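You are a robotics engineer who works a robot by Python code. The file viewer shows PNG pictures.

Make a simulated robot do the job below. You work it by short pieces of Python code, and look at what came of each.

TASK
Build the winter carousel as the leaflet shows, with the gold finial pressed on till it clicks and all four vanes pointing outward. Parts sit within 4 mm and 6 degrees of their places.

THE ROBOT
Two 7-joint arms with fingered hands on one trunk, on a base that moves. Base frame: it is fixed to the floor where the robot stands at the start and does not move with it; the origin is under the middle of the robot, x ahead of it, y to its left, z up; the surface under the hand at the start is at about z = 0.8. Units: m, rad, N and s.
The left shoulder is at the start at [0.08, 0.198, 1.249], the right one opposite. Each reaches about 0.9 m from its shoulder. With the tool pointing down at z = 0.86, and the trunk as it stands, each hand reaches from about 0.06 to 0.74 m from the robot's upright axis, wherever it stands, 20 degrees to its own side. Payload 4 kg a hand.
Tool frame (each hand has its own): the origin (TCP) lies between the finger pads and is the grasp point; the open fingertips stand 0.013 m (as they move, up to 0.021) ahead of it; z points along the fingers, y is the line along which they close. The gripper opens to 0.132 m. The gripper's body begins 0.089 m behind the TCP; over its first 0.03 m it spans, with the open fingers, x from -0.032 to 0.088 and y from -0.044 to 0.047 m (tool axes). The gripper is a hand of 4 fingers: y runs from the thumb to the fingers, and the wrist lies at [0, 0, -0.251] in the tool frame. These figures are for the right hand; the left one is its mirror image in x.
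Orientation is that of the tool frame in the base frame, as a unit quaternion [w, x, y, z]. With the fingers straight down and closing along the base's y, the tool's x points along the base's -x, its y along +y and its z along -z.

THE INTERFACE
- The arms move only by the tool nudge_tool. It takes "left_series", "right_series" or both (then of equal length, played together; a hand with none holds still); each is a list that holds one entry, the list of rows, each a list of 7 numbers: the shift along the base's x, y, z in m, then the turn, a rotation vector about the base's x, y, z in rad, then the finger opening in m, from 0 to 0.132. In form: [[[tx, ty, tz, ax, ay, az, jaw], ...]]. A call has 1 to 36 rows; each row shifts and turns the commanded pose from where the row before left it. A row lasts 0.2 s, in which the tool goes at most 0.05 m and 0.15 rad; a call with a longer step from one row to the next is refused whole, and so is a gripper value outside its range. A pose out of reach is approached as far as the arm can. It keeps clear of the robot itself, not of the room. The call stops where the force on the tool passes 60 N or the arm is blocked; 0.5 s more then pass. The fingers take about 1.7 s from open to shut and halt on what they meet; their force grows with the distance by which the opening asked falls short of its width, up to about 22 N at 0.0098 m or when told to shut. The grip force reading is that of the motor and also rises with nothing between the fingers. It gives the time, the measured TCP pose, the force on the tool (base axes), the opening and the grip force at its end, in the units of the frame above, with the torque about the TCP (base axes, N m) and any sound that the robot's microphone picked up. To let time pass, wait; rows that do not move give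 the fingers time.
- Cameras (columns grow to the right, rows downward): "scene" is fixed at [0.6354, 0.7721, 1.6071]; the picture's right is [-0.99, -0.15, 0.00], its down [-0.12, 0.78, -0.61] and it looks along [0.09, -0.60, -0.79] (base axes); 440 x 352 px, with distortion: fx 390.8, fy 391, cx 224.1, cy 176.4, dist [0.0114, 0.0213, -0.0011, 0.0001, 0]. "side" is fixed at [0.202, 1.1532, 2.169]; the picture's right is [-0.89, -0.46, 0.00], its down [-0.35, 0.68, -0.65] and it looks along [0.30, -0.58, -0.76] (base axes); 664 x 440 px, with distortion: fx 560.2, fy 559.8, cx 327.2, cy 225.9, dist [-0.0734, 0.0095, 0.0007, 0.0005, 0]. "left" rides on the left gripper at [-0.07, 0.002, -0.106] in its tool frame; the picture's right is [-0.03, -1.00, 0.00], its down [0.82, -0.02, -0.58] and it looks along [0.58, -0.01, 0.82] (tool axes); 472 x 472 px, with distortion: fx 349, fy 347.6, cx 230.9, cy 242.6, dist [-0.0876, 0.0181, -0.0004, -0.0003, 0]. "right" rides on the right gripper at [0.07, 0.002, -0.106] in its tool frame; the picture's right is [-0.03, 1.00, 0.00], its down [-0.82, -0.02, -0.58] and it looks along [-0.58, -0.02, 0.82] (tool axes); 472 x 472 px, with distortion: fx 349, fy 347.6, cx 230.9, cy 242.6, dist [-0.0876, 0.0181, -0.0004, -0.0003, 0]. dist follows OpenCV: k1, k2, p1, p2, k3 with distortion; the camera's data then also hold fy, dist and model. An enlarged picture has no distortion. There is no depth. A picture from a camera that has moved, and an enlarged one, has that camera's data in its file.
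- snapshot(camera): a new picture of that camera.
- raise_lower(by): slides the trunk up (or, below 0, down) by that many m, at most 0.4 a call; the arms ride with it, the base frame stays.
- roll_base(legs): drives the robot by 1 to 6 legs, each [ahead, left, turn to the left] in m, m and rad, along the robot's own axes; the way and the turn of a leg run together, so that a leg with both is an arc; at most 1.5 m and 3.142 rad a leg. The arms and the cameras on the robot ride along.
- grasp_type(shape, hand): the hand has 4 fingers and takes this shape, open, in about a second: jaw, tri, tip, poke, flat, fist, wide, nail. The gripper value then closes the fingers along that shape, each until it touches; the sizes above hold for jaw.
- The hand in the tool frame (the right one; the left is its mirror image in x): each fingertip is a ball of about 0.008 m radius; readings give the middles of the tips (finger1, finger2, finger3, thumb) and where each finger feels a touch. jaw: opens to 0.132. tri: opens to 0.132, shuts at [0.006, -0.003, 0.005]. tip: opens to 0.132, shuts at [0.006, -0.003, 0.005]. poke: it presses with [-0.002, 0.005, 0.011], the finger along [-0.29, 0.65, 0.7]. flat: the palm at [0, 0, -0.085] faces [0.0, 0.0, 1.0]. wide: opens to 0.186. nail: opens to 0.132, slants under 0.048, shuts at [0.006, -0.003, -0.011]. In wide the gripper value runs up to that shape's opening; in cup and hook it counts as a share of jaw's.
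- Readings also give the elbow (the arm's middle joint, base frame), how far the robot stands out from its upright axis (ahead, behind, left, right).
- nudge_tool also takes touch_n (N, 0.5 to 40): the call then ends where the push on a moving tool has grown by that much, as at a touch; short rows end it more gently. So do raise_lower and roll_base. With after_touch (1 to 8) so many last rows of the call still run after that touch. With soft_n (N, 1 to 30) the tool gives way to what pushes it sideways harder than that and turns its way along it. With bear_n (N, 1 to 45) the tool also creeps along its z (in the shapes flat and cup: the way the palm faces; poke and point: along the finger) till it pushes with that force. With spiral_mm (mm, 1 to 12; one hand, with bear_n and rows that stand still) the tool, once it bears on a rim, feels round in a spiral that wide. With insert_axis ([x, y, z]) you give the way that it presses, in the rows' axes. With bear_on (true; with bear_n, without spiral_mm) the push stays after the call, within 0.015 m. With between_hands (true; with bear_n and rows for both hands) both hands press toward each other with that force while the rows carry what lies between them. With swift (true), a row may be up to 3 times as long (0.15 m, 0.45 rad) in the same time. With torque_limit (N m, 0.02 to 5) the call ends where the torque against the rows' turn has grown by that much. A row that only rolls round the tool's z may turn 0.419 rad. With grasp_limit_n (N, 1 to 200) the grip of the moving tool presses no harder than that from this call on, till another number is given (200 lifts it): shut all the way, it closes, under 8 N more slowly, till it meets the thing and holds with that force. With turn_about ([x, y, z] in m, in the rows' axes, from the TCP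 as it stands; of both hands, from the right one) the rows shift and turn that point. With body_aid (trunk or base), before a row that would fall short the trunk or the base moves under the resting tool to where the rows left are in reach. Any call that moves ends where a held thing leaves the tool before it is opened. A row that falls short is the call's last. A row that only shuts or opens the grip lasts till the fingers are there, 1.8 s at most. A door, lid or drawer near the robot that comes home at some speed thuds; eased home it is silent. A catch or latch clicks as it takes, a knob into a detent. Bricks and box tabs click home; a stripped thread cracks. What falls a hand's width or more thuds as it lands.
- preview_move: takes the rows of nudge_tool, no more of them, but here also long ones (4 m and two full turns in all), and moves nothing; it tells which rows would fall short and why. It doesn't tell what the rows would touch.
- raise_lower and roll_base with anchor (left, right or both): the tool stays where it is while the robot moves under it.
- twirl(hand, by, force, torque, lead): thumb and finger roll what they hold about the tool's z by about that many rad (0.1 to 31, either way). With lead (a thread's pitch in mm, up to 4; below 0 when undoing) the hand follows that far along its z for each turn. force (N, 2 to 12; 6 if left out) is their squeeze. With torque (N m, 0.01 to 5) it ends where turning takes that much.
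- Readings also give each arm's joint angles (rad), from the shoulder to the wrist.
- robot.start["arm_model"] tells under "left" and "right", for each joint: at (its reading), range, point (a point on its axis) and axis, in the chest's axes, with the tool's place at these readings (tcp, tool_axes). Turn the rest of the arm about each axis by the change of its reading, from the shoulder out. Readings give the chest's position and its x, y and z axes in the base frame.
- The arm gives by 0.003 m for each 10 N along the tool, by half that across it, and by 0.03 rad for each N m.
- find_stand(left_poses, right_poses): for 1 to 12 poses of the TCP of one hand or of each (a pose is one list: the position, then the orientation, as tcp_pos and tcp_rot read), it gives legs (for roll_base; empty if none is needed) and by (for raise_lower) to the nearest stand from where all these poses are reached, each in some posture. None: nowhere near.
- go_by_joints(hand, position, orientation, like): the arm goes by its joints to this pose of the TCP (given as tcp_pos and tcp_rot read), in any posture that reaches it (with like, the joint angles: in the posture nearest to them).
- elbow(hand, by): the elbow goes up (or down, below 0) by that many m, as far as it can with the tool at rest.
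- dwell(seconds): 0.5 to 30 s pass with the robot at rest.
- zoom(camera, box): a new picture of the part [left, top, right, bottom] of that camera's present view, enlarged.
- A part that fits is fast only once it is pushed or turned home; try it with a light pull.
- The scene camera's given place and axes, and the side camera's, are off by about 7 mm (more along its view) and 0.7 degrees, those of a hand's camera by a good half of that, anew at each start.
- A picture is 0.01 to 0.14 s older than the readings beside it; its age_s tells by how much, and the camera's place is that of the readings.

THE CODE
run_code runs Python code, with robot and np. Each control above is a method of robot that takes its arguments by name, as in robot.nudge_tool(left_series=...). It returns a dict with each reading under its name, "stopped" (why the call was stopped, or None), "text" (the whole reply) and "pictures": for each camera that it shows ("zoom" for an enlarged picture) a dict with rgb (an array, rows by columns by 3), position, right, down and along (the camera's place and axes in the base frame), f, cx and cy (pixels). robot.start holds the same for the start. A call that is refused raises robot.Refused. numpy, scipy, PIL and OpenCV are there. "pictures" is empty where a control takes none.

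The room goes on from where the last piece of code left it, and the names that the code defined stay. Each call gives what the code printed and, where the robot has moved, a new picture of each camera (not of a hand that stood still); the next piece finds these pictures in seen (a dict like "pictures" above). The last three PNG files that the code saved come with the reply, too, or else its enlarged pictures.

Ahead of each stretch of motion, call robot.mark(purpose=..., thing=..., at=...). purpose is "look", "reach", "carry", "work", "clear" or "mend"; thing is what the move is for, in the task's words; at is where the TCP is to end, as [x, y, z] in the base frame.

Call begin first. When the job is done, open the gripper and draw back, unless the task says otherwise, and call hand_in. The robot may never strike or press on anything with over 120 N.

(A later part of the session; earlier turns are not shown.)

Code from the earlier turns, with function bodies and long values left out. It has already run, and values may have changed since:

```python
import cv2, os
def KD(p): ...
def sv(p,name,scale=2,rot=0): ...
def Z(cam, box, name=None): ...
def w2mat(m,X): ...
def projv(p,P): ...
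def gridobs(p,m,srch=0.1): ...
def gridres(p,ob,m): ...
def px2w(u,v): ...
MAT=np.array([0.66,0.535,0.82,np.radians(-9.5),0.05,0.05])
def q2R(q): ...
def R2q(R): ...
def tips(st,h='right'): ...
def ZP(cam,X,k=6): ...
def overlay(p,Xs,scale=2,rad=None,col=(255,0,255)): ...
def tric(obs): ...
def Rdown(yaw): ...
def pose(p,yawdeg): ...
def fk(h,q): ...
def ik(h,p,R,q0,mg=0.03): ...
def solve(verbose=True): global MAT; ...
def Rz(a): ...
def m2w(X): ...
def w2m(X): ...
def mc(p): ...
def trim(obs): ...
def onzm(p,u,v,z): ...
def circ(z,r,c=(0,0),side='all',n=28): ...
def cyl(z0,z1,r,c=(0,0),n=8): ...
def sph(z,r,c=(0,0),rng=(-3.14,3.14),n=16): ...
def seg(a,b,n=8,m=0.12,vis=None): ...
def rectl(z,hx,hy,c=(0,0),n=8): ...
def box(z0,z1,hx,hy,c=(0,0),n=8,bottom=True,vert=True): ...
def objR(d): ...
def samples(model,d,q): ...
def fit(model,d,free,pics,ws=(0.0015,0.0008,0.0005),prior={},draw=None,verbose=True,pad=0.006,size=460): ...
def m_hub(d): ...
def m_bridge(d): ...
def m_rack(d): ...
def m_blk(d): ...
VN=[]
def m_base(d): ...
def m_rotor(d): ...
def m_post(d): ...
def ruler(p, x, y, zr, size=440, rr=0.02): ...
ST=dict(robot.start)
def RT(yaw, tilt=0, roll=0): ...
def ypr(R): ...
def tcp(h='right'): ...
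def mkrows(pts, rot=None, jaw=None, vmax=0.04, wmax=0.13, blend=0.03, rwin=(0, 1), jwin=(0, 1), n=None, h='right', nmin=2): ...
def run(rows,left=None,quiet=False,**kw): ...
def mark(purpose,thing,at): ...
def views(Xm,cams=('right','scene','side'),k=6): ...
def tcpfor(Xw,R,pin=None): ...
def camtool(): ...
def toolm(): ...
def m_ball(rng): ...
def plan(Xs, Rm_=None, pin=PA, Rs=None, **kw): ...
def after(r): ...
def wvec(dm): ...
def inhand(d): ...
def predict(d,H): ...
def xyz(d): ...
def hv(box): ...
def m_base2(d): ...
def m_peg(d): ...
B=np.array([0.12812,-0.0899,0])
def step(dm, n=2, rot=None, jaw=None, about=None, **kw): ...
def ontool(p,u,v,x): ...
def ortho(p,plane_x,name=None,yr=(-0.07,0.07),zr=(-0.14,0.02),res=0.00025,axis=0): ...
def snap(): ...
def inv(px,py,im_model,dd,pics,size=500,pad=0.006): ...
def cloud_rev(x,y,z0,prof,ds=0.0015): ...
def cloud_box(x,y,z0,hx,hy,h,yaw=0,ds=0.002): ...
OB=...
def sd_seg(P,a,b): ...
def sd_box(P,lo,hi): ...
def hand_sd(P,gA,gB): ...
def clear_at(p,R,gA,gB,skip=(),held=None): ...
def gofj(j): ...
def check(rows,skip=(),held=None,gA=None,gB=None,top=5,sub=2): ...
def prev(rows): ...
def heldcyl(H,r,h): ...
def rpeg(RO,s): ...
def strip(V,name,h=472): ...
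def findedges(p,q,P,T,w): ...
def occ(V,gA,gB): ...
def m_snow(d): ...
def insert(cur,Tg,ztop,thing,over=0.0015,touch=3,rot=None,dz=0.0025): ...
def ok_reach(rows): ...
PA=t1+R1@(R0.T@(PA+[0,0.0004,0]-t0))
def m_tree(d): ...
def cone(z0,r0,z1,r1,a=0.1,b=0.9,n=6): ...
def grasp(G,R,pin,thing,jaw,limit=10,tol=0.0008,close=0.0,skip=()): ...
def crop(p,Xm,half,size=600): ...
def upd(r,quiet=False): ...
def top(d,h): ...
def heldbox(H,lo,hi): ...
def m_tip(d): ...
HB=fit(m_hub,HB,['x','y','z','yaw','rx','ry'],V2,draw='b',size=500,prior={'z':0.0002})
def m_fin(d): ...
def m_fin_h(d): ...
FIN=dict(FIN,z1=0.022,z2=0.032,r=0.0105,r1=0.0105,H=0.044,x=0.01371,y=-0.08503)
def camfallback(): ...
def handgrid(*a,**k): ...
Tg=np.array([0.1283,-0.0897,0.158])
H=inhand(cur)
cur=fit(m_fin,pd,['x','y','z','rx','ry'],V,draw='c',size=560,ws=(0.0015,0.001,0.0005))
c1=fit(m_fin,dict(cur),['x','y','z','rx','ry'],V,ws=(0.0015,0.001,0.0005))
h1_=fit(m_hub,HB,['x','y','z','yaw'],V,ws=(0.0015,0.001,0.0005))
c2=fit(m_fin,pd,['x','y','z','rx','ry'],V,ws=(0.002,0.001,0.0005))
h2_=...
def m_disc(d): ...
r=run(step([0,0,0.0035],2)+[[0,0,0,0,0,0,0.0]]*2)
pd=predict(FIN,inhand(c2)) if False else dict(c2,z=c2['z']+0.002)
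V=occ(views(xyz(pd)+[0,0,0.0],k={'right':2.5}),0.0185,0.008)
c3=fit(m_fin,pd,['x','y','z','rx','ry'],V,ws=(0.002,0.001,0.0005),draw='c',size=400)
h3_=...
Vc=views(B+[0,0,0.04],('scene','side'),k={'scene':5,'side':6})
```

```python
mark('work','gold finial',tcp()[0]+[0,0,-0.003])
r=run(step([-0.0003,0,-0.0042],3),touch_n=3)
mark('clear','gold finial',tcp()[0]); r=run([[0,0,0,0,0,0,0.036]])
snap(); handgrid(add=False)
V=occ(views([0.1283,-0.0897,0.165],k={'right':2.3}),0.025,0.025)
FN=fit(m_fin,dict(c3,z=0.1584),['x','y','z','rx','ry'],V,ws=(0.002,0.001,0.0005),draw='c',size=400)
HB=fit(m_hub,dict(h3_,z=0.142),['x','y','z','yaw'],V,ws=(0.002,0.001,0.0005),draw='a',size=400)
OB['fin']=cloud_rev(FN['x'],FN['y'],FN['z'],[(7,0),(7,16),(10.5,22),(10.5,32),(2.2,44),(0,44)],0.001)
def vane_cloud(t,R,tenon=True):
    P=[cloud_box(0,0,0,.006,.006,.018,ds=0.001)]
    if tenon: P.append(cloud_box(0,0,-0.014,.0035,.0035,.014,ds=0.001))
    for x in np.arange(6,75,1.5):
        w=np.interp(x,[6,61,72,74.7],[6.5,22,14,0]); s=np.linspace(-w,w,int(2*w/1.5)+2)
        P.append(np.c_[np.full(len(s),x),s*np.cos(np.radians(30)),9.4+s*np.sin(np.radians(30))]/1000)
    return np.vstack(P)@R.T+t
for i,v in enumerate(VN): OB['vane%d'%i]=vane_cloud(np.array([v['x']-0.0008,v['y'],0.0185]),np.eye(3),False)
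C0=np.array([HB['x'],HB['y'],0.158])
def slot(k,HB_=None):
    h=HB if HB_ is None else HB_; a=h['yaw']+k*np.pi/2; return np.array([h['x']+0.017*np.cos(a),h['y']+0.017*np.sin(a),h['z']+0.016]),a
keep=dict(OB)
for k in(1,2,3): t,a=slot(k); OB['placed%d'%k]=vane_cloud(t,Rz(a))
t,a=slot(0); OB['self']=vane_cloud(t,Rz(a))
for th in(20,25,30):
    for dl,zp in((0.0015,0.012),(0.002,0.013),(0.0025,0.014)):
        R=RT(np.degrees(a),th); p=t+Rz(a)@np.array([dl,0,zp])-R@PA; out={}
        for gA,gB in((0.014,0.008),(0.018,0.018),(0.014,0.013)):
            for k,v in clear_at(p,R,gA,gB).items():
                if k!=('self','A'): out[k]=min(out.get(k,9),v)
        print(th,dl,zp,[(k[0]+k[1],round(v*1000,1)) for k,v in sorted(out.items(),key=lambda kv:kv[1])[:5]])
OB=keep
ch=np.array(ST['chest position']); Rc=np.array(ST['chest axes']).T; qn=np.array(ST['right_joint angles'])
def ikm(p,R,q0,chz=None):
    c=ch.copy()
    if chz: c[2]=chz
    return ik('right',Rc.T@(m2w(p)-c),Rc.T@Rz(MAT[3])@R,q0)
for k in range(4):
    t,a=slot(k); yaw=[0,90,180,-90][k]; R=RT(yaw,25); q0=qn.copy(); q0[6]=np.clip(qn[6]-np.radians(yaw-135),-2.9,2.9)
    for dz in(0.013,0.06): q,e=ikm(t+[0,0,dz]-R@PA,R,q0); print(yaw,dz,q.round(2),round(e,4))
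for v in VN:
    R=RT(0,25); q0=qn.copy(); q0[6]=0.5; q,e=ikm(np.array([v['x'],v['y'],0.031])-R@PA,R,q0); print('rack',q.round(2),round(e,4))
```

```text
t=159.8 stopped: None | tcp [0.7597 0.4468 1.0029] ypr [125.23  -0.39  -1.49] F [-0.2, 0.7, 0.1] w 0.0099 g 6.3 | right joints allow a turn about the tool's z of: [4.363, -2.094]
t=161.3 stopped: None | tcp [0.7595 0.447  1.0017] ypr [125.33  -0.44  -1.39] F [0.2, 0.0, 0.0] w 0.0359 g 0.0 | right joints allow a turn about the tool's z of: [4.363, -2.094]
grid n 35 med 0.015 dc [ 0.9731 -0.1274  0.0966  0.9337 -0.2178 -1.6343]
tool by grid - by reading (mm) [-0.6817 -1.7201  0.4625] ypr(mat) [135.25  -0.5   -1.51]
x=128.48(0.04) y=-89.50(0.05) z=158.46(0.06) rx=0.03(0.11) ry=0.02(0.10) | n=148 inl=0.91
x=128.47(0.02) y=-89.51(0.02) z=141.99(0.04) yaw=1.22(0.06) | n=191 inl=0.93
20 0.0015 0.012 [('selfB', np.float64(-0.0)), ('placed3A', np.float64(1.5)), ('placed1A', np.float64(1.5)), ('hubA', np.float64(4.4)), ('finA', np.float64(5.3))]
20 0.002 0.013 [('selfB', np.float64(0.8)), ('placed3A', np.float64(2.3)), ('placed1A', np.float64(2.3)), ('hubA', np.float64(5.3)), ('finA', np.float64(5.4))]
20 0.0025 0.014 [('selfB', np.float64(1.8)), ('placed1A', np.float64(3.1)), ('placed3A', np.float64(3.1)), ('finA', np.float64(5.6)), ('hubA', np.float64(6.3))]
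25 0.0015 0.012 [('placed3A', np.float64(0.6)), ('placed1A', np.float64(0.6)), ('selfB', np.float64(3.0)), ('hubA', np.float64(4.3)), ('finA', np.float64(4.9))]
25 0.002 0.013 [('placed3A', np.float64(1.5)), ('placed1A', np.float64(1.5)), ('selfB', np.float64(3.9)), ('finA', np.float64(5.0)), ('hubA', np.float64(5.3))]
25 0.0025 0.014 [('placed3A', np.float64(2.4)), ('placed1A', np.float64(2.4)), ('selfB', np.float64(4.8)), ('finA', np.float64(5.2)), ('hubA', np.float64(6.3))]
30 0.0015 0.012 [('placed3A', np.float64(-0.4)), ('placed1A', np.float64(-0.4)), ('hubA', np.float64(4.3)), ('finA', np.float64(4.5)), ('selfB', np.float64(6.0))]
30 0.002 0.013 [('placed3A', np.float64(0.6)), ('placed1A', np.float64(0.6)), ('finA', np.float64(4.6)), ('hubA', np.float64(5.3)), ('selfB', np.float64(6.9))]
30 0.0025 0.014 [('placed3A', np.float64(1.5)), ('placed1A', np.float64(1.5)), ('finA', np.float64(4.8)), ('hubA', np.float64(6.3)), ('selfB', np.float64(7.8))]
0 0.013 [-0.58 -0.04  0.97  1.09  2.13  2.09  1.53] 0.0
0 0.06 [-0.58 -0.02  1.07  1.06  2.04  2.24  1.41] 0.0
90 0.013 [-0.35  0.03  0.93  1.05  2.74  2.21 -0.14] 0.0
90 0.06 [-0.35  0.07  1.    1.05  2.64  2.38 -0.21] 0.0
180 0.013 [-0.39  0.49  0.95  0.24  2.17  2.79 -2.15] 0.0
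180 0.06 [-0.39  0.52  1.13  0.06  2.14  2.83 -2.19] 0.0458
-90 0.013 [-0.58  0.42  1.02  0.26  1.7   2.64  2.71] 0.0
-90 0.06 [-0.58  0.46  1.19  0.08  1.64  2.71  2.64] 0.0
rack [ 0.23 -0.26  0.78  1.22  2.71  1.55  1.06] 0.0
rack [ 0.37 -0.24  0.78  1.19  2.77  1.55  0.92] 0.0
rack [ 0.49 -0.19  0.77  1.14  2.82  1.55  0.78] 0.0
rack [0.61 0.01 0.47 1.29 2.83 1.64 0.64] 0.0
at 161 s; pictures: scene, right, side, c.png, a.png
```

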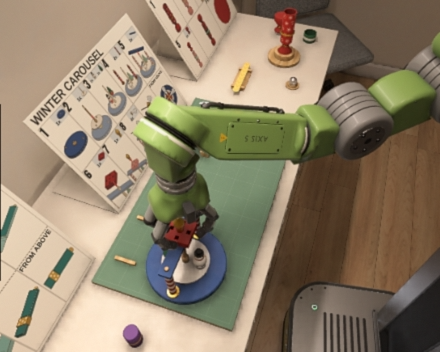

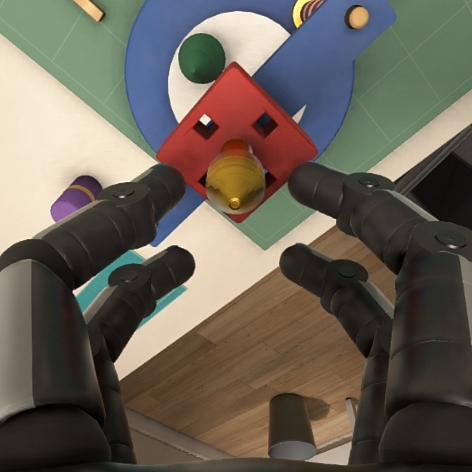

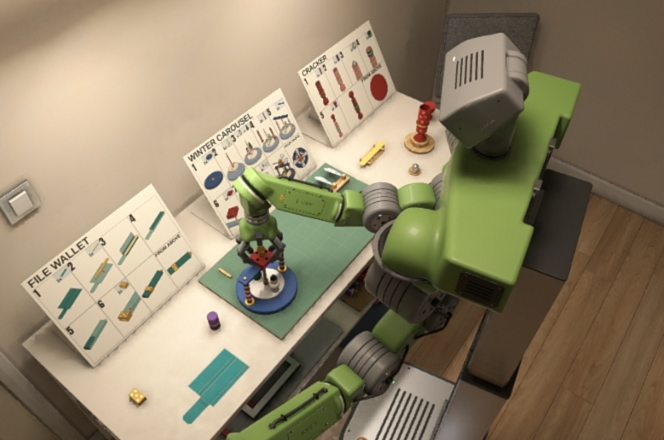

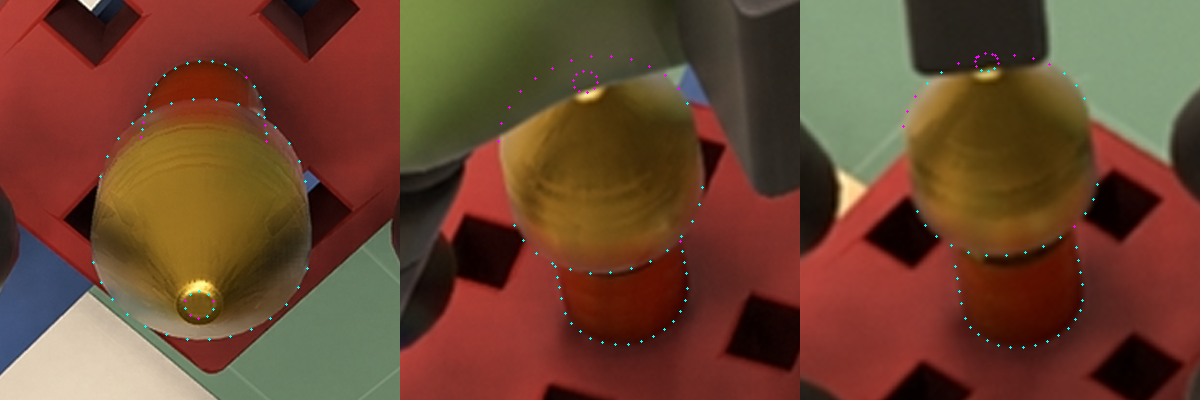

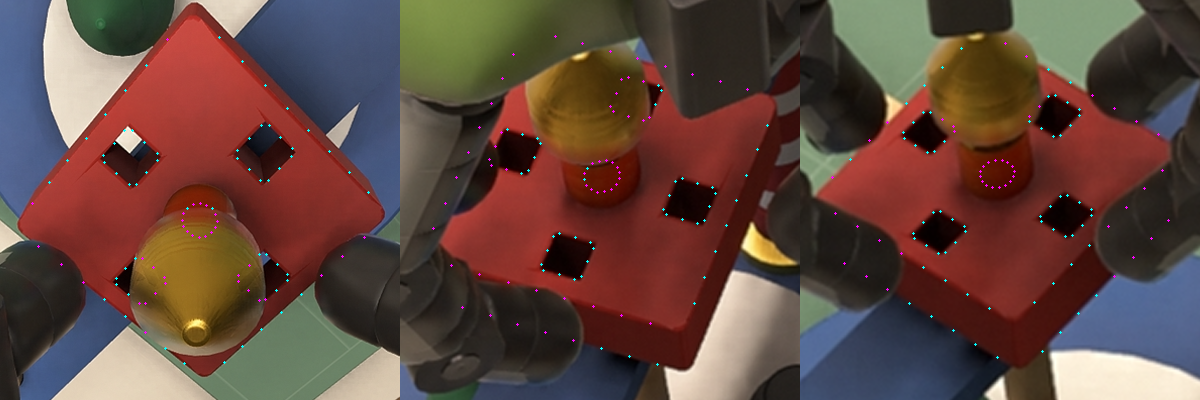

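```python
V=views([0.215,-0.49,0.02],cams=('scene','side'),k={'scene':4,'side':6})
strip(V,'a',700)
s=robot.snapshot(camera='scene')['pictures']['scene']; sv(s,'b',2)
print(list(OB.keys()))
print(ST['right_joint_angles'] if 'right_joint_angles' in ST else ST.keys())
```

```text
['post1', 'post2', 'snow', 'tree', 'fin', 'rotor', 'base', 'hub', 'bridge', 'rack', 'slats', 'vane0', 'vane1', 'vane2', 'vane3', 'leaflet']
dict_keys(['stopped', 'text', 'time', 'left_tcp_pos', 'left_tcp_rot', 'left_ft_force', 'left_wrist_torque', 'left_width', 'left_gripper_force', 'left_shape', 'left_fingertips', 'left_joint angles', 'left_elbow', 'right_tcp_pos', 'right_tcp_rot', 'right_ft_force', 'right_wrist_torque', 'right_width', 'right_gripper_force', 'right_shape', 'right_fingertips', 'right_joint angles', 'right_elbow', 'trunk travel left (down, up)', 'robot x, y, heading', 'stands out', 'chest position', 'chest axes', 'pictures', 'arm_model', "left joints allow a turn about the tool's z of", "right joints allow a turn about the tool's z of", 'right hand out of reach, approached as far as the arm can', 'right_touch', 'stopped in row 9 (right hand)', 'left_mean force', 'right_mean force', 'stopped in row 4 (right hand)', 'stopped in row 3 (right hand)', 'heard'])
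at 161 s; pictures: a.png, b.png
```

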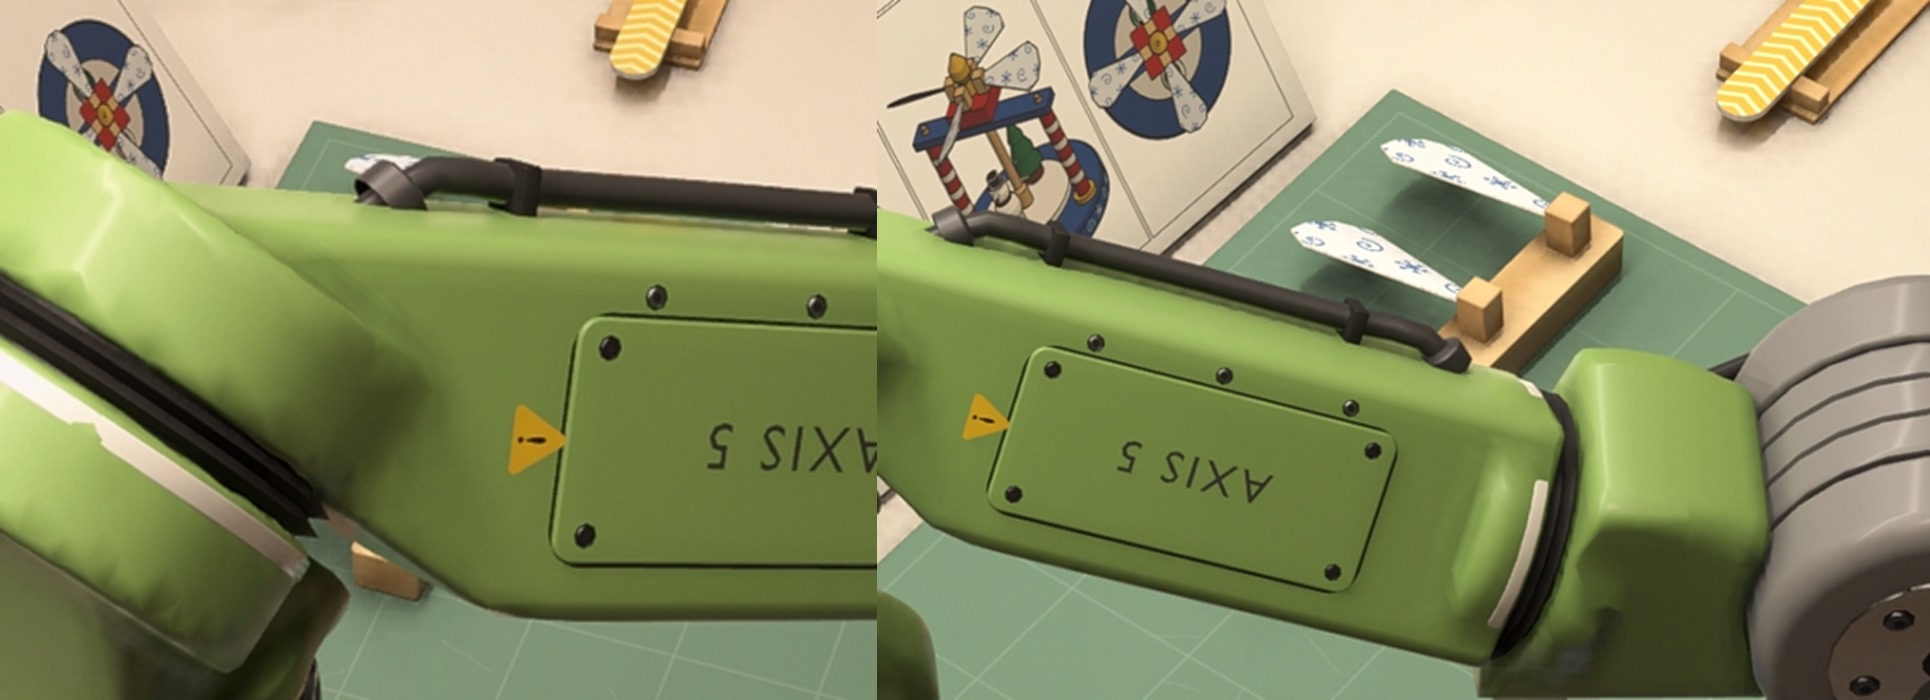

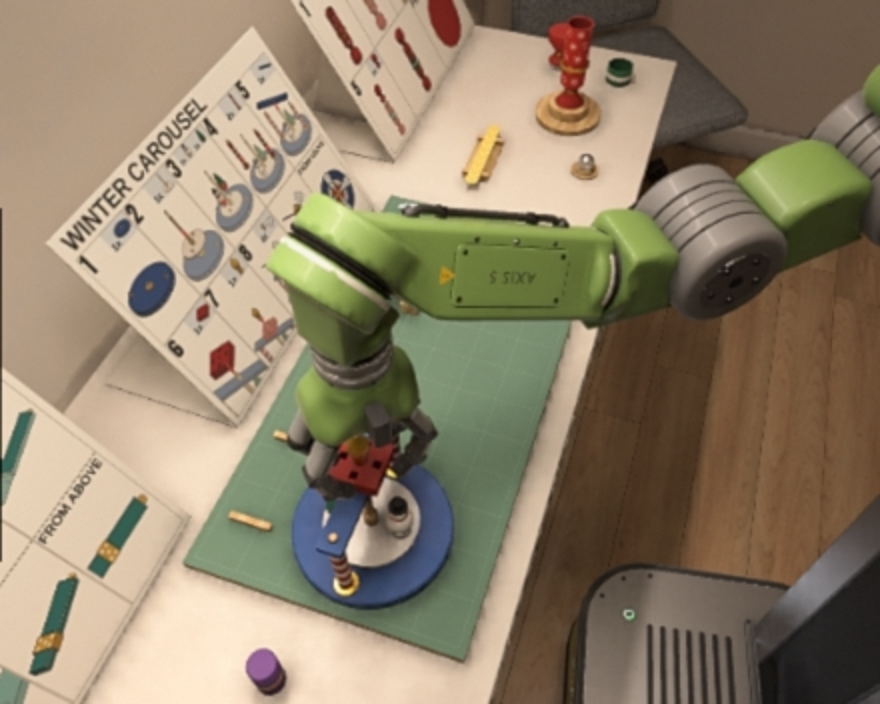

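```python
PG=PA+np.array([0,0.001,0])
TILT=23
def vgoal(v,dx=0.002,dz=0.0135):
    return np.array([v['x']-0.0004+dx,v['y'],0.0185+dz])
G=vgoal(VN[0]); Rg=RT(0.5,TILT)
pm,Rm=toolm(); a0=pm+Rm@PG; print(a0,ypr(Rm))
Xs=[a0+[0,0,0.062],np.array([0.15,-0.26,0.235]),G+[-0.012,0,0.085],G+[-0.006,0,0.036]]
rows,end=plan(Xs,[RT(67,8),Rg],pin=PG,Rs=[Rm,RT(67,8),Rg,Rg],blend=[0.02,0.08,0.04],jaw=0.026,jwin=(0.4,0.9),rwin=(0.14,0.88))
check(rows,top=8); ok_reach(rows); print(len(rows),end)
```

```text
[ 0.1265 -0.089   0.1845] [135.25  -0.5   -1.51]
rows 39 clearance: [('fin-A', np.float64(5.1), 2), ('rotor-A', np.float64(17.6), 1), ('hub-A', np.float64(18.7), 1), ('hub-B', np.float64(24.6), 1), ('vane0-A', np.float64(26.1), 39), ('fin-B', np.float64(26.2), 1), ('vane1-A', np.float64(33.5), 39), ('rotor-B', np.float64(36.4), 1)]
every row is in reach
39 [0.7989 0.0993 0.892 ]
at 161 s; pictures: scene, side
```

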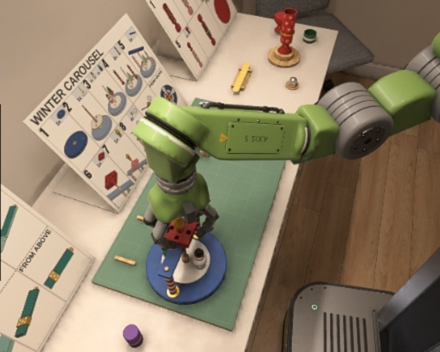

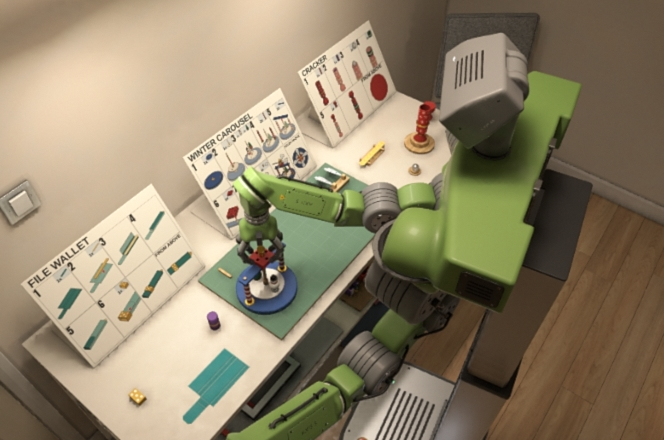

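```python
rows,end=plan(Xs,[RT(67,8),Rg],pin=PG,Rs=[Rm,RT(67,8),Rg,Rg],blend=[0.02,0.08,0.04],jaw=0.026,jwin=(0.4,0.9),rwin=(0.13,0.92),wmax=0.14)
check(rows,top=5); print(len(rows))
if len(rows)<=36 and ok_reach(rows):
    mark('reach','first vane',end); r=run(rows)
    p=snap(); c=handgrid(add=False); pm,Rm=toolm(); print(pm+Rm@PG,ypr(Rm),ST['right_joint angles'])
```

```text
rows 34 clearance: [('fin-A', np.float64(5.1), 1), ('rotor-A', np.float64(17.7), 1), ('hub-A', np.float64(18.8), 1), ('hub-B', np.float64(24.7), 1), ('vane0-A', np.float64(26.1), 34)]
34
every row is in reach
t=168.5 stopped: None | tcp [0.7992 0.0996 0.8921] ypr [-9.27 22.9   0.12] F [-0.6, -0.8, -1.1] w 0.0264 g 0.1 | right joints allow a turn about the tool's z of: [2.094, -4.014]
grid n 30 med 0.021 dc [ 0.597  -0.833   0.4273 -0.5766 -1.0121 -2.4229]
tool by grid - by reading (mm) [-1.1022 -1.0784  0.5559] ypr(mat) [ 0.61 22.96 -0.05]
[ 0.197  -0.4106  0.0682] [ 0.61 22.96 -0.05] [0.237, 0.044, 0.209, 1.717, 2.559, 1.908, 0.89]
at 169 s; pictures: scene, right, side, 1520_zoom.png, 1521_zoom.png, 1522_zoom.png
```

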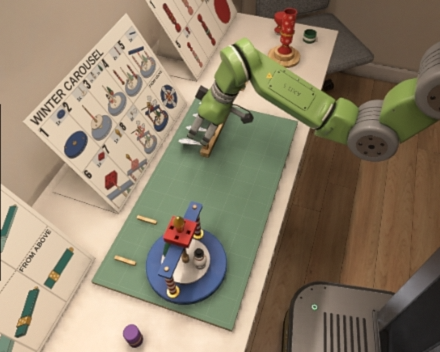

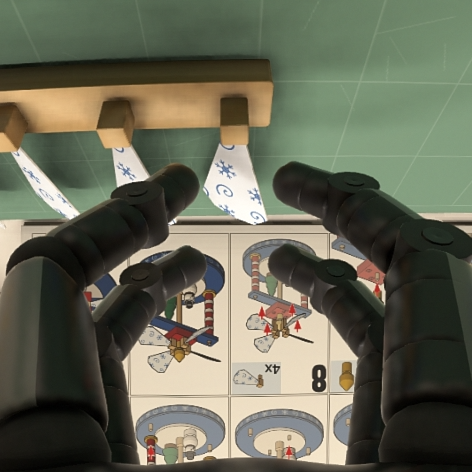

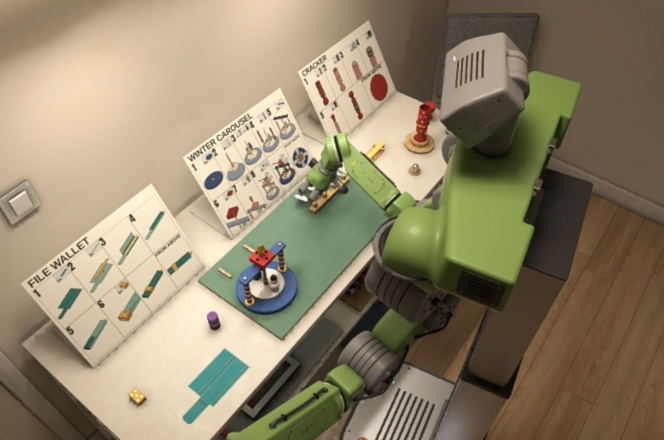

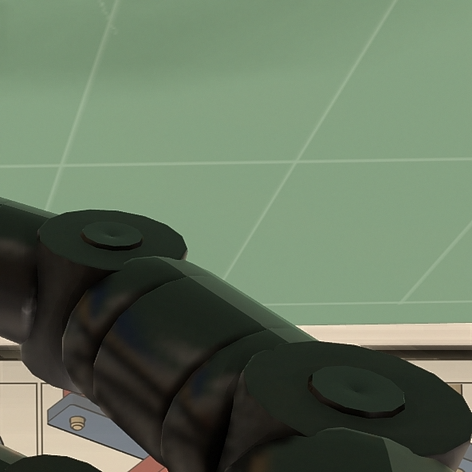

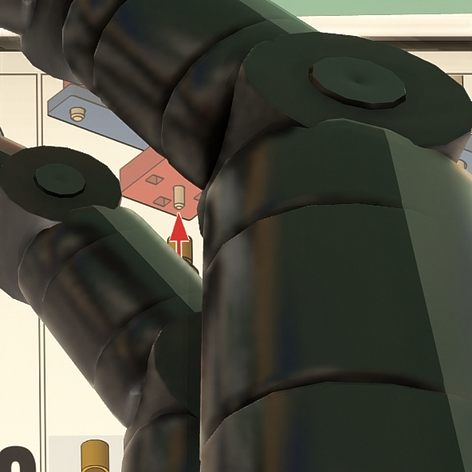

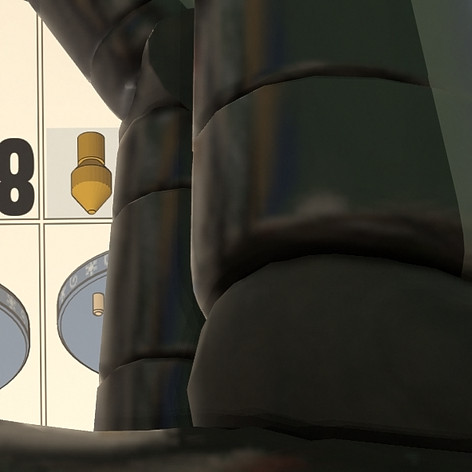

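```python
a=Z('right',[222,240,332,400]); b=Z('right',[130,255,235,385]); c_=Z('right',[228,355,285,398])
sv(np.hstack([np.rot90(cv2.resize(x['rgb'],(int(x['rgb'].shape[1]*640/x['rgb'].shape[0]),640),interpolation=cv2.INTER_CUBIC),2) for x in (a,b,c_)]),'b',1)
V=views([0.2015,-0.4115,0.027],k={'right':6,'scene':6,'side':6}); occ(V,gofj(0.026),gofj(0.026))
def m_vb(d): return box(0,d['h'],d['a'],d['b'],n=8,bottom=True)
d=dict(VN[0],z=0.0186,h=0.0178,x=0.2013,rx=0,ry=0,a=0.0059,b=0.0059)
d=fit(m_vb,d,['x','y','h','a','b','yaw'],V,draw='a',size=600)
```

```text
x=201.15(0.06) y=-411.52(0.02) h=18.17(0.11) a=5.57(0.05) b=5.92(0.02) yaw=-0.48(0.30) | n=137 inl=0.75
at 169 s; pictures: b.png, a.png
```

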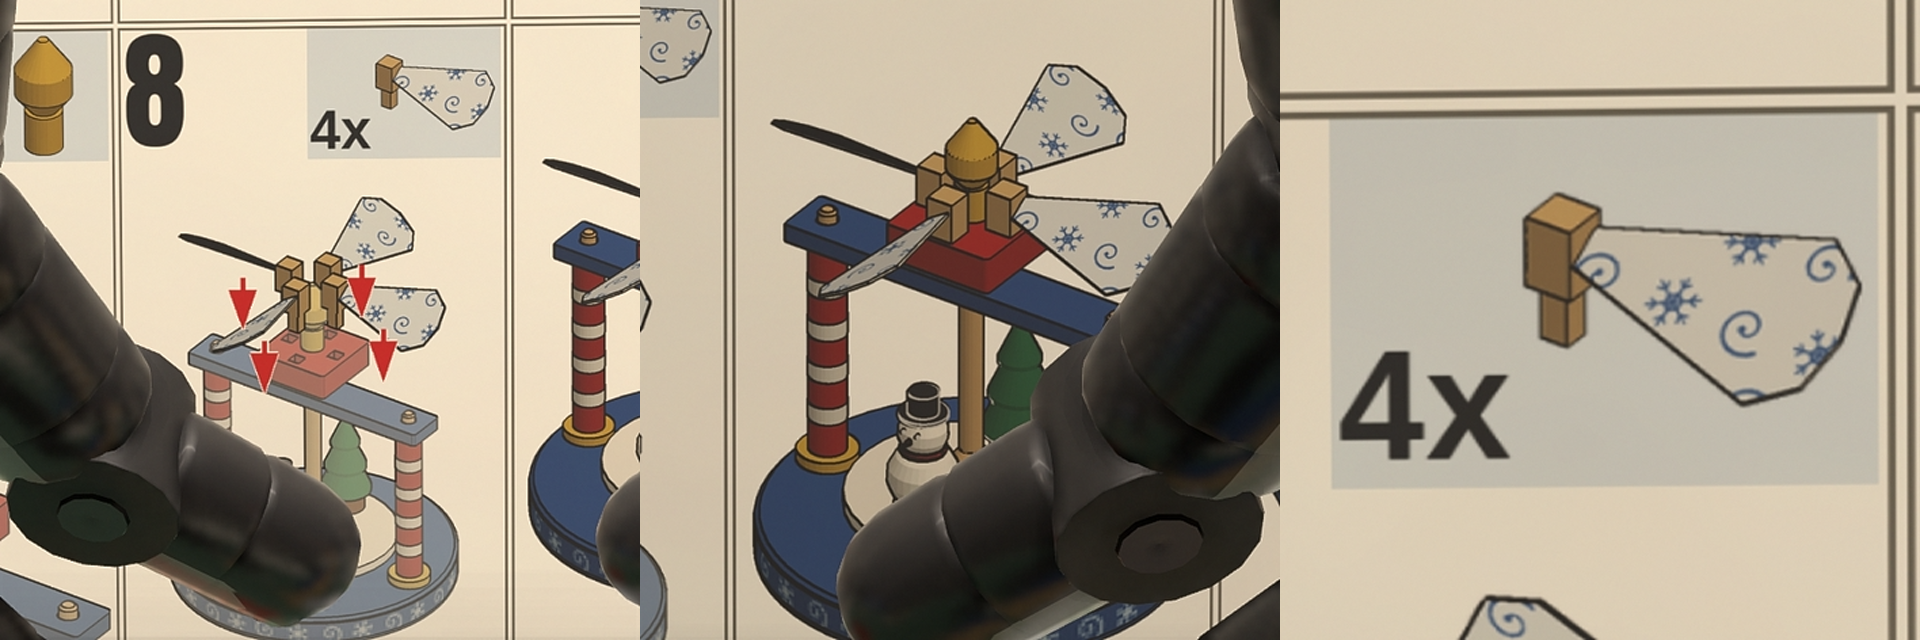

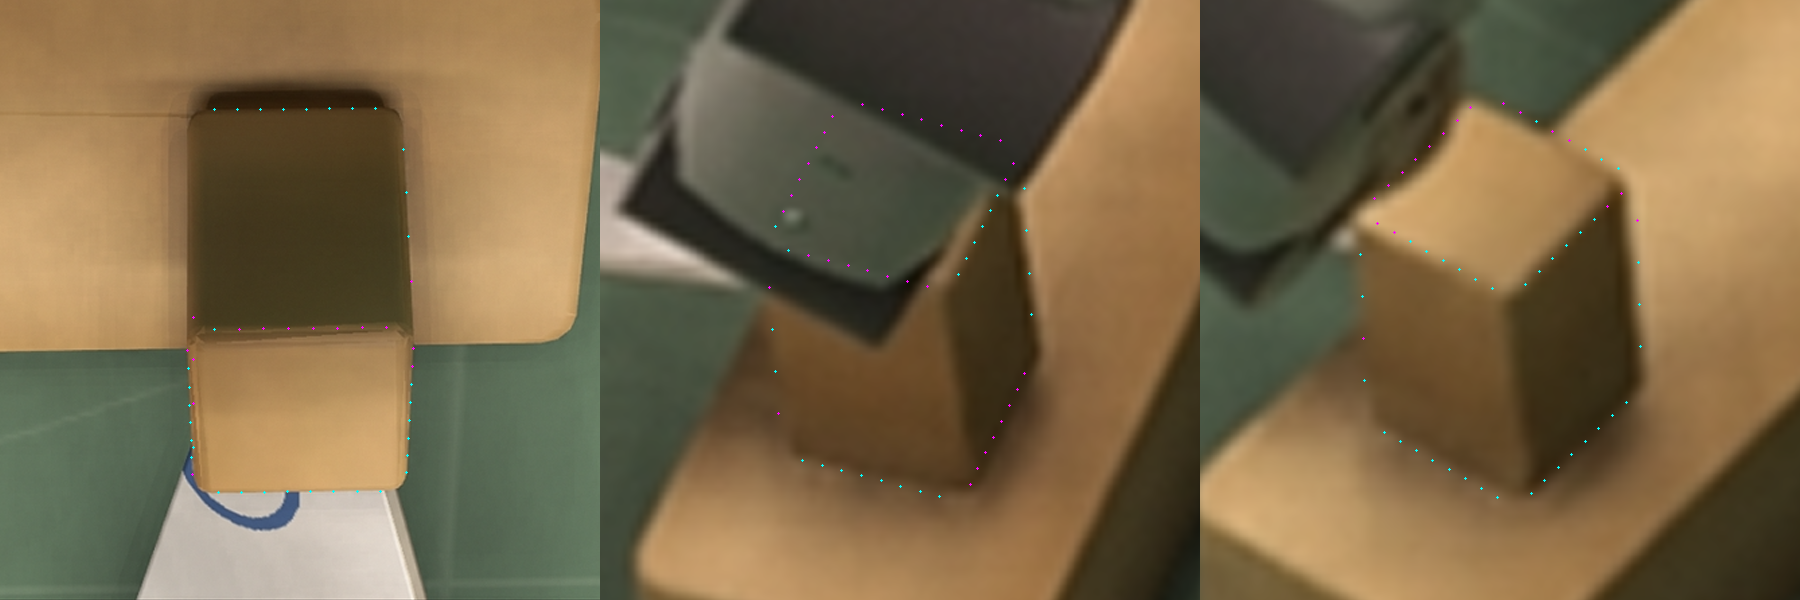

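```python
VN0=dict(d); G=np.array([0.2011+0.002,-0.4115,0.0321]); Rg=RT(0.2,TILT)
r=grasp(G,Rg,PG,'first vane',0.026,limit=10,tol=0.0006)
pm,Rm=toolm(); print('pinch',(pm+Rm@PG)*1000,ypr(Rm))
V=views([0.2015,-0.4115,0.027],k={'right':3,'scene':6,'side':6}); strip([V[0],crop(V[1],[0.22,-0.4115,0.03],0.05),crop(V[2],[0.22,-0.4115,0.03],0.05)],'a',620)
```

```text
rows 4 clearance: [('vane0-A', np.float64(4.1), 4), ('vane0-B', np.float64(4.3), 4), ('rack-A', np.float64(5.8), 4), ('vane1-A', np.float64(11.7), 4)]
t=169.7 stopped: None | tcp [0.8052 0.0959 0.8567] ypr [-9.72 23.16  0.  ] F [1.4, -0.2, 0.6] w 0.0264 g 0.1 | right joints allow a turn about the tool's z of: [1.92, -4.014]
grid n 12 med 0.012 dc [-0.7068 -0.6913  0.5754 -0.0353  0.9675 -0.9359]
tool by grid - by reading (mm) [-1.701   0.3211 -0.3119] ypr(mat) [ 0.21 22.9  -0.04]
pinch - target (tool axes) [ 0.1807 -0.1806  0.1203]
t=171.0 stopped: None | tcp [0.8051 0.096  0.8566] ypr [-9.87 23.04  0.14] F [0.4, -0.4, 0.7] w 0.0032 g 10.0 | right joints allow a turn about the tool's z of: [1.92, -4.014]
[[0.0178, 0.0139, 0.0068], [-0.0176, 0.0066, 0.005], [-0.018, -0.0068, 0.0049], [0.0185, -0.0105, 0.0057]] [[0.0172, 0.0083, 0.0048], None, None, [0.0182, -0.0043, 0.0062]]
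grid n 15 med 0.013 dc [-0.4459 -0.7204  0.4241 -0.3326 -0.441  -0.8562]
tool by grid - by reading (mm) [-1.7654  0.1789 -0.1973] ypr(mat) [ 0.15 22.94 -0.09]
pinch [ 202.808  -411.7319   31.9254] [ 0.15 22.94 -0.09]
at 171 s; pictures: scene, right, side, a.png
```

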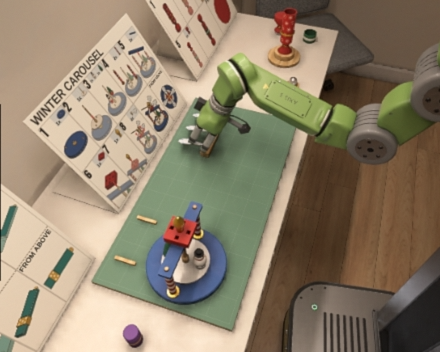

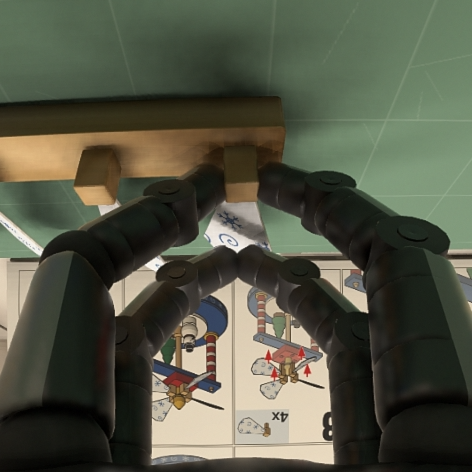

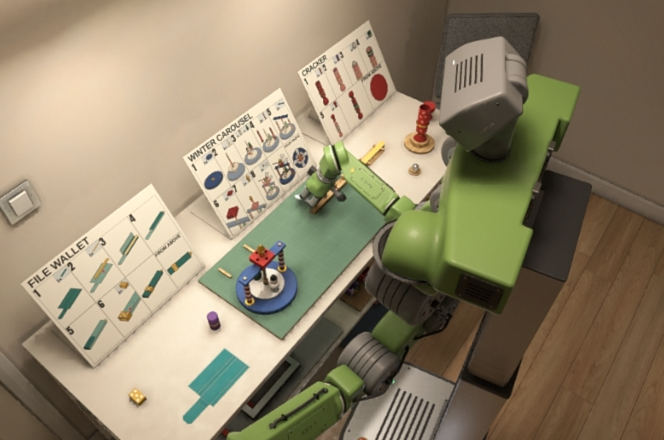

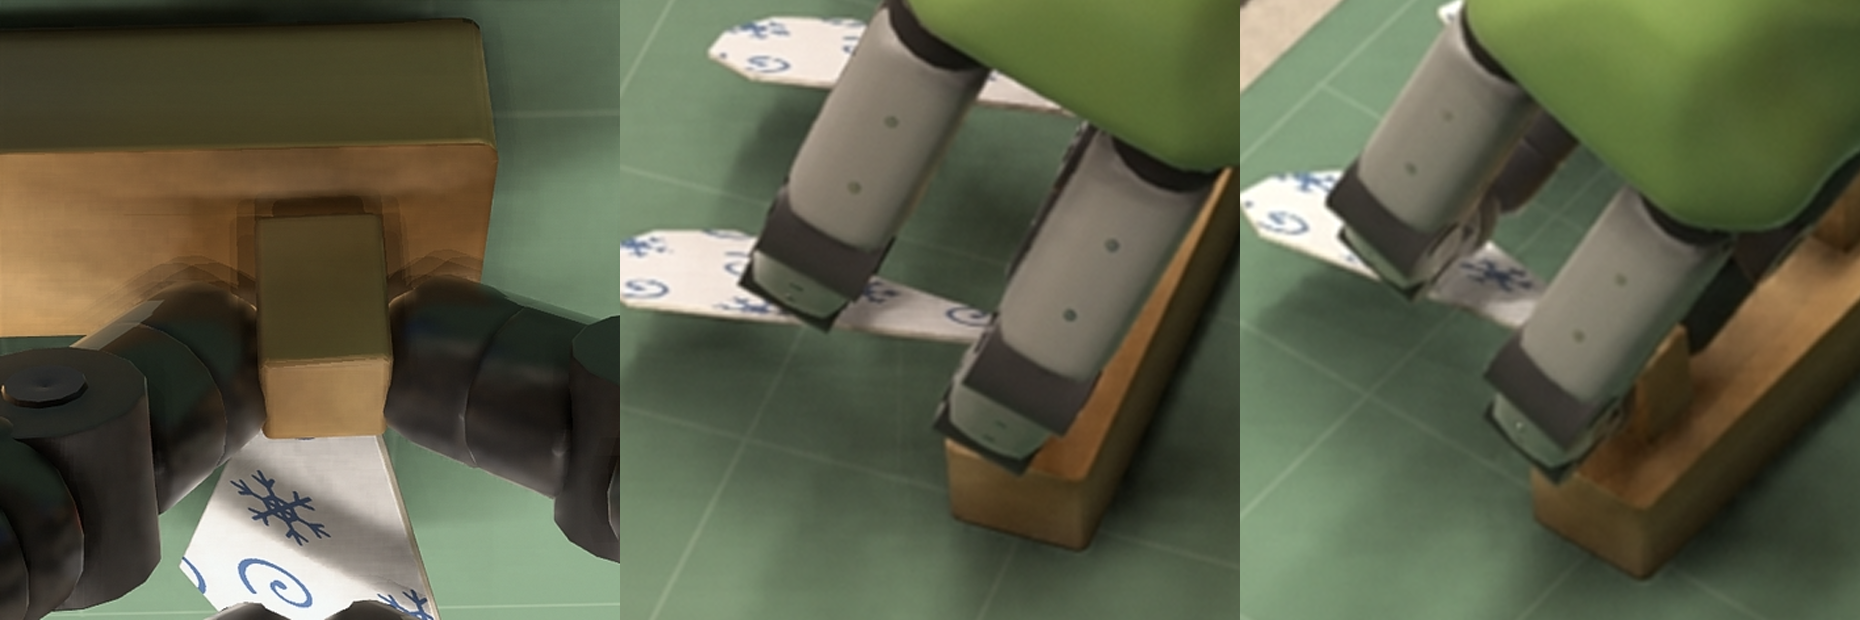

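```python
rows=[step([0,0,z],1)[0] for z in (0.004,0.007,0.009,0.012,0.008)]
mark('carry','first vane',tcp()[0]+[0,0,0.04]); r=run(rows)
snap(); handgrid(add=False); pm,Rm=toolm(); print('pinch',(pm+Rm@PG)*1000,ypr(Rm))
V=views([0.2015,-0.4115,0.06],k={'right':4,'scene':6,'side':6}); strip([V[0],crop(V[1],[0.22,-0.4115,0.06],0.055),crop(V[2],[0.22,-0.4115,0.06],0.055)],'a',620)
```

```text
t=172.5 stopped: None | tcp [0.8033 0.096  0.896 ] ypr [-9.75 23.15  0.12] F [-0.1, -0.5, -1.0] w 0.0026 g 10.1 | right joints allow a turn about the tool's z of: [2.094, -3.84]
grid n 45 med 0.021 dc [ 0.4566 -0.6551  0.5295  0.0678 -0.3621 -0.2941]
tool by grid - by reading (mm) [-0.3739 -0.0254  0.4178] ypr(mat) [ 0.17 23.05 -0.09]
pinch [ 202.4496 -412.2475   71.9122] [ 0.17 23.05 -0.09]
at 173 s; pictures: scene, right, side, a.png
```

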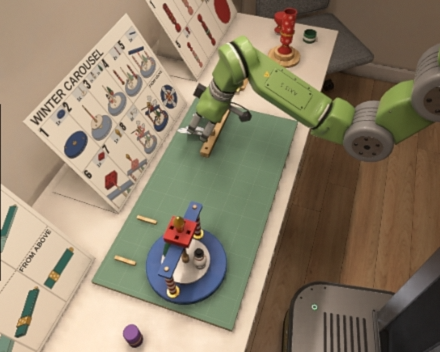

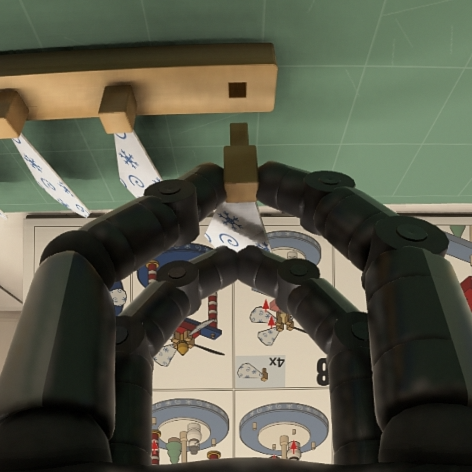

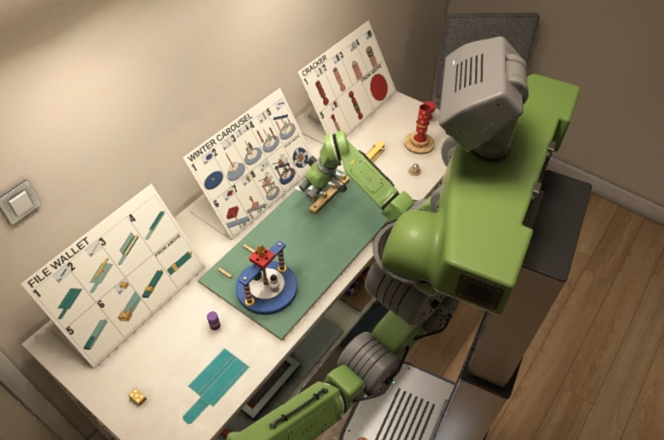

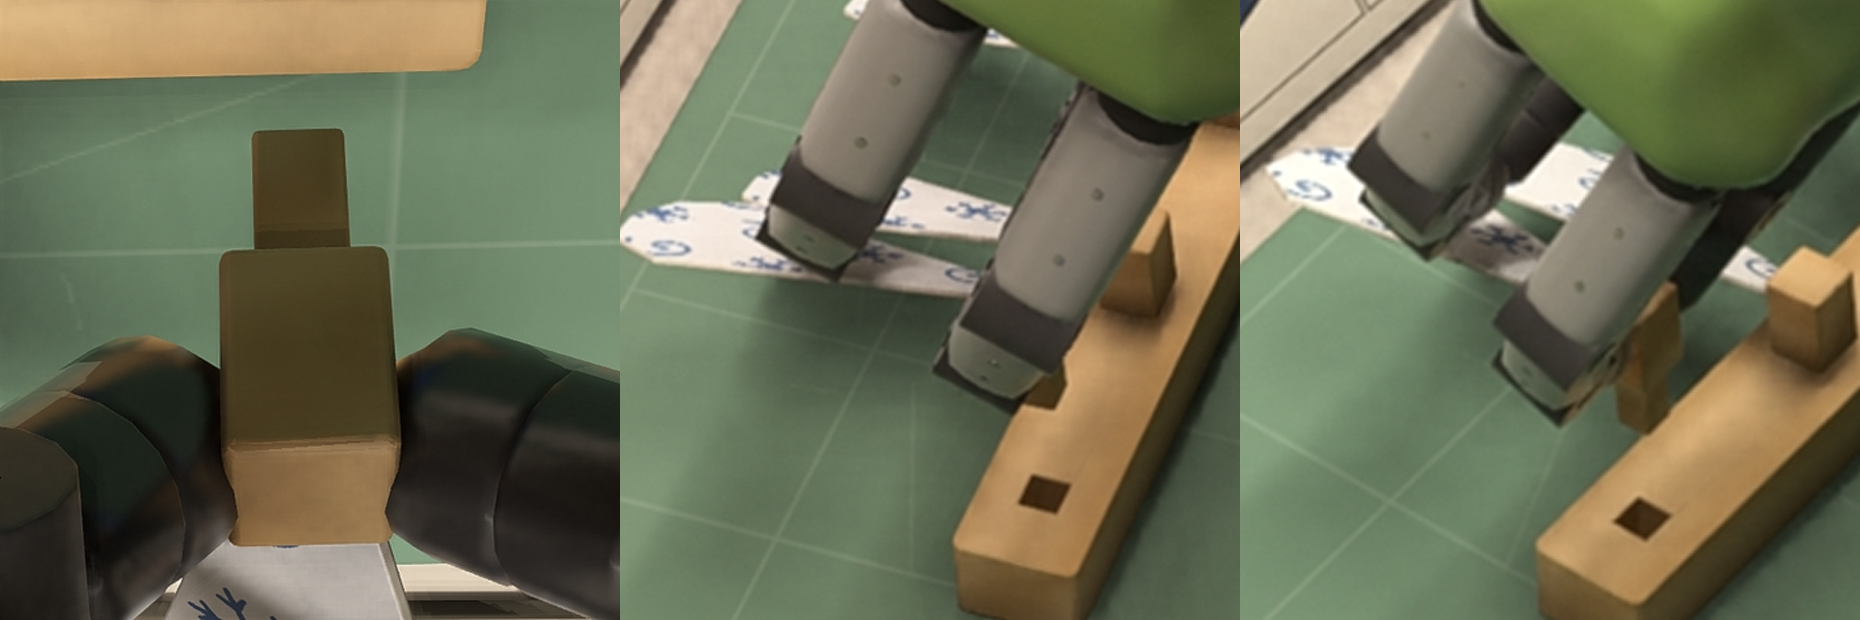

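```python
def redge(a,b,n1,n2,rr,n=6,m=0.15,cond=None):
    # silhouette of a rounded edge between the faces with normals n1,n2
    a=np.array(a,float);b=np.array(b,float);n1=np.array(n1,float);n2=np.array(n2,float)
    def f(cam):
        t=np.linspace(m,1-m,n)[:,None]; P=a+(b-a)*t-rr*(n1+n2); e=(b-a)/np.linalg.norm(b-a); v=cam-P.mean(0)
        w=np.cross(e,v); w/=np.linalg.norm(w); w*=np.sign(w@(n1+n2))
        vis=(n1@v)*(n2@v)<0 and (cond is None or cond(cam))
        return P+rr*w,np.tile(e*vis,(n,1))
    return f
def rbox(z0,z1,a,rr,top=True,bottom=True,vz=None,n=6,sk=()):
    L=[]; N=[(1,0,0),(0,1,0),(-1,0,0),(0,-1,0)]
    for i in range(4):
        n1=np.array(N[i]);n2=np.array(N[(i+1)%4]); c=a*(n1+n2); za,zb=vz or (z0,z1)
        L.append(redge(c+[0,0,za],c+[0,0,zb],n1,n2,rr,n))
        if top: L.append(redge(a*(n1-n2)+[0,0,z1],a*(n1+n2)+[0,0,z1],n1,(0,0,1),rr,n))
        if bottom: L.append(redge(a*(n1-n2)+[0,0,z0],a*(n1+n2)+[0,0,z0],n1,(0,0,-1),rr,n))
    return L
def m_vcore(d): return rbox(0,d['h'],d['a'],0.0008,n=8)+rbox(-d['L'],0,d['t'],0.0005,top=False,vz=(-d['L'],-0.003),n=8)
def blade_pts(d):
    K=[(d['x0'],d['w0']),(d['x1'],d['w1']),(d['x2'],d['w2']),(d['x3'],0)]; K=K+[(x,-w) for x,w in K[2::-1]]
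    return np.array([[x,w*np.cos(d['p']),d['zb']+w*np.sin(d['p'])] for x,w in K])
def bedge(a,b,nb,th,n,out,m=0.15):
    def f(cam):
        t=np.linspace(m,1-m,n)[:,None]; P=a+(b-a)*t; e=(b-a)/np.linalg.norm(b-a); v=cam-P.mean(0)
        w=np.cross(e,v); w/=np.linalg.norm(w); w*=np.sign(w@out)
        return P+nb*th/2*np.sign(w@nb),np.tile(e,(n,1))
    return f
def m_blade(d):
    K=blade_pts(d); nb=np.array([0,-np.sin(d['p']),np.cos(d['p'])]); c=np.array([0.045,0,d['zb']]); L=[]
    for i in range(6):
        a,b=K[i],K[i+1]; o=np.cross(b-a,nb); o*=np.sign(o@((a+b)/2-c)); L.append(bedge(a,b,nb,d['th'],14 if i in(0,5) else 4,o,m=0.12 if i in(0,5) else 0.2))
    return L
def m_vane(d): return m_vcore(d)+m_blade(d)
VD=dict(h=0.018,a=0.006,t=0.0035,L=0.014,x0=0.006,w0=0.0065,x1=0.061,w1=0.022,x2=0.072,w2=0.014,x3=0.0746,zb=0.009,p=np.radians(30),th=0.0015)
a0=pm+Rm@PG
d=dict(VD,x=a0[0]-0.002,y=a0[1]+0.0003,z=a0[2]-0.0135,rx=-0.015,ry=0,yaw=0)
Xc=xyz(d)+[0,0,0.002]
V=views(Xc,k={'right':4.5,'scene':6,'side':6}); occ(V,0.0125,0.0067)
d1=fit(m_vcore,d,['x','y','z','rx','ry','yaw','L','t','h'],[V[0],V[2]],ws=(0.0012,0.0006,0.0004),prior={'h':0.0002,'yaw':0.02,'ry':0.03},draw='a',size=760)
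d2=fit(m_blade,d1,[],V[1:],ws=(0.001,),draw='b',size=760)
```

```text
x=200.29(0.09) y=-411.55(0.03) z=59.03(0.14) rx=-0.45(0.08) ry=4.49(0.55) yaw=0.48(0.39) L=13.80(0.17) t=3.47(0.02) h=17.76(0.06) | n=114 inl=0.96
at 173 s; pictures: a.png, b.png
```

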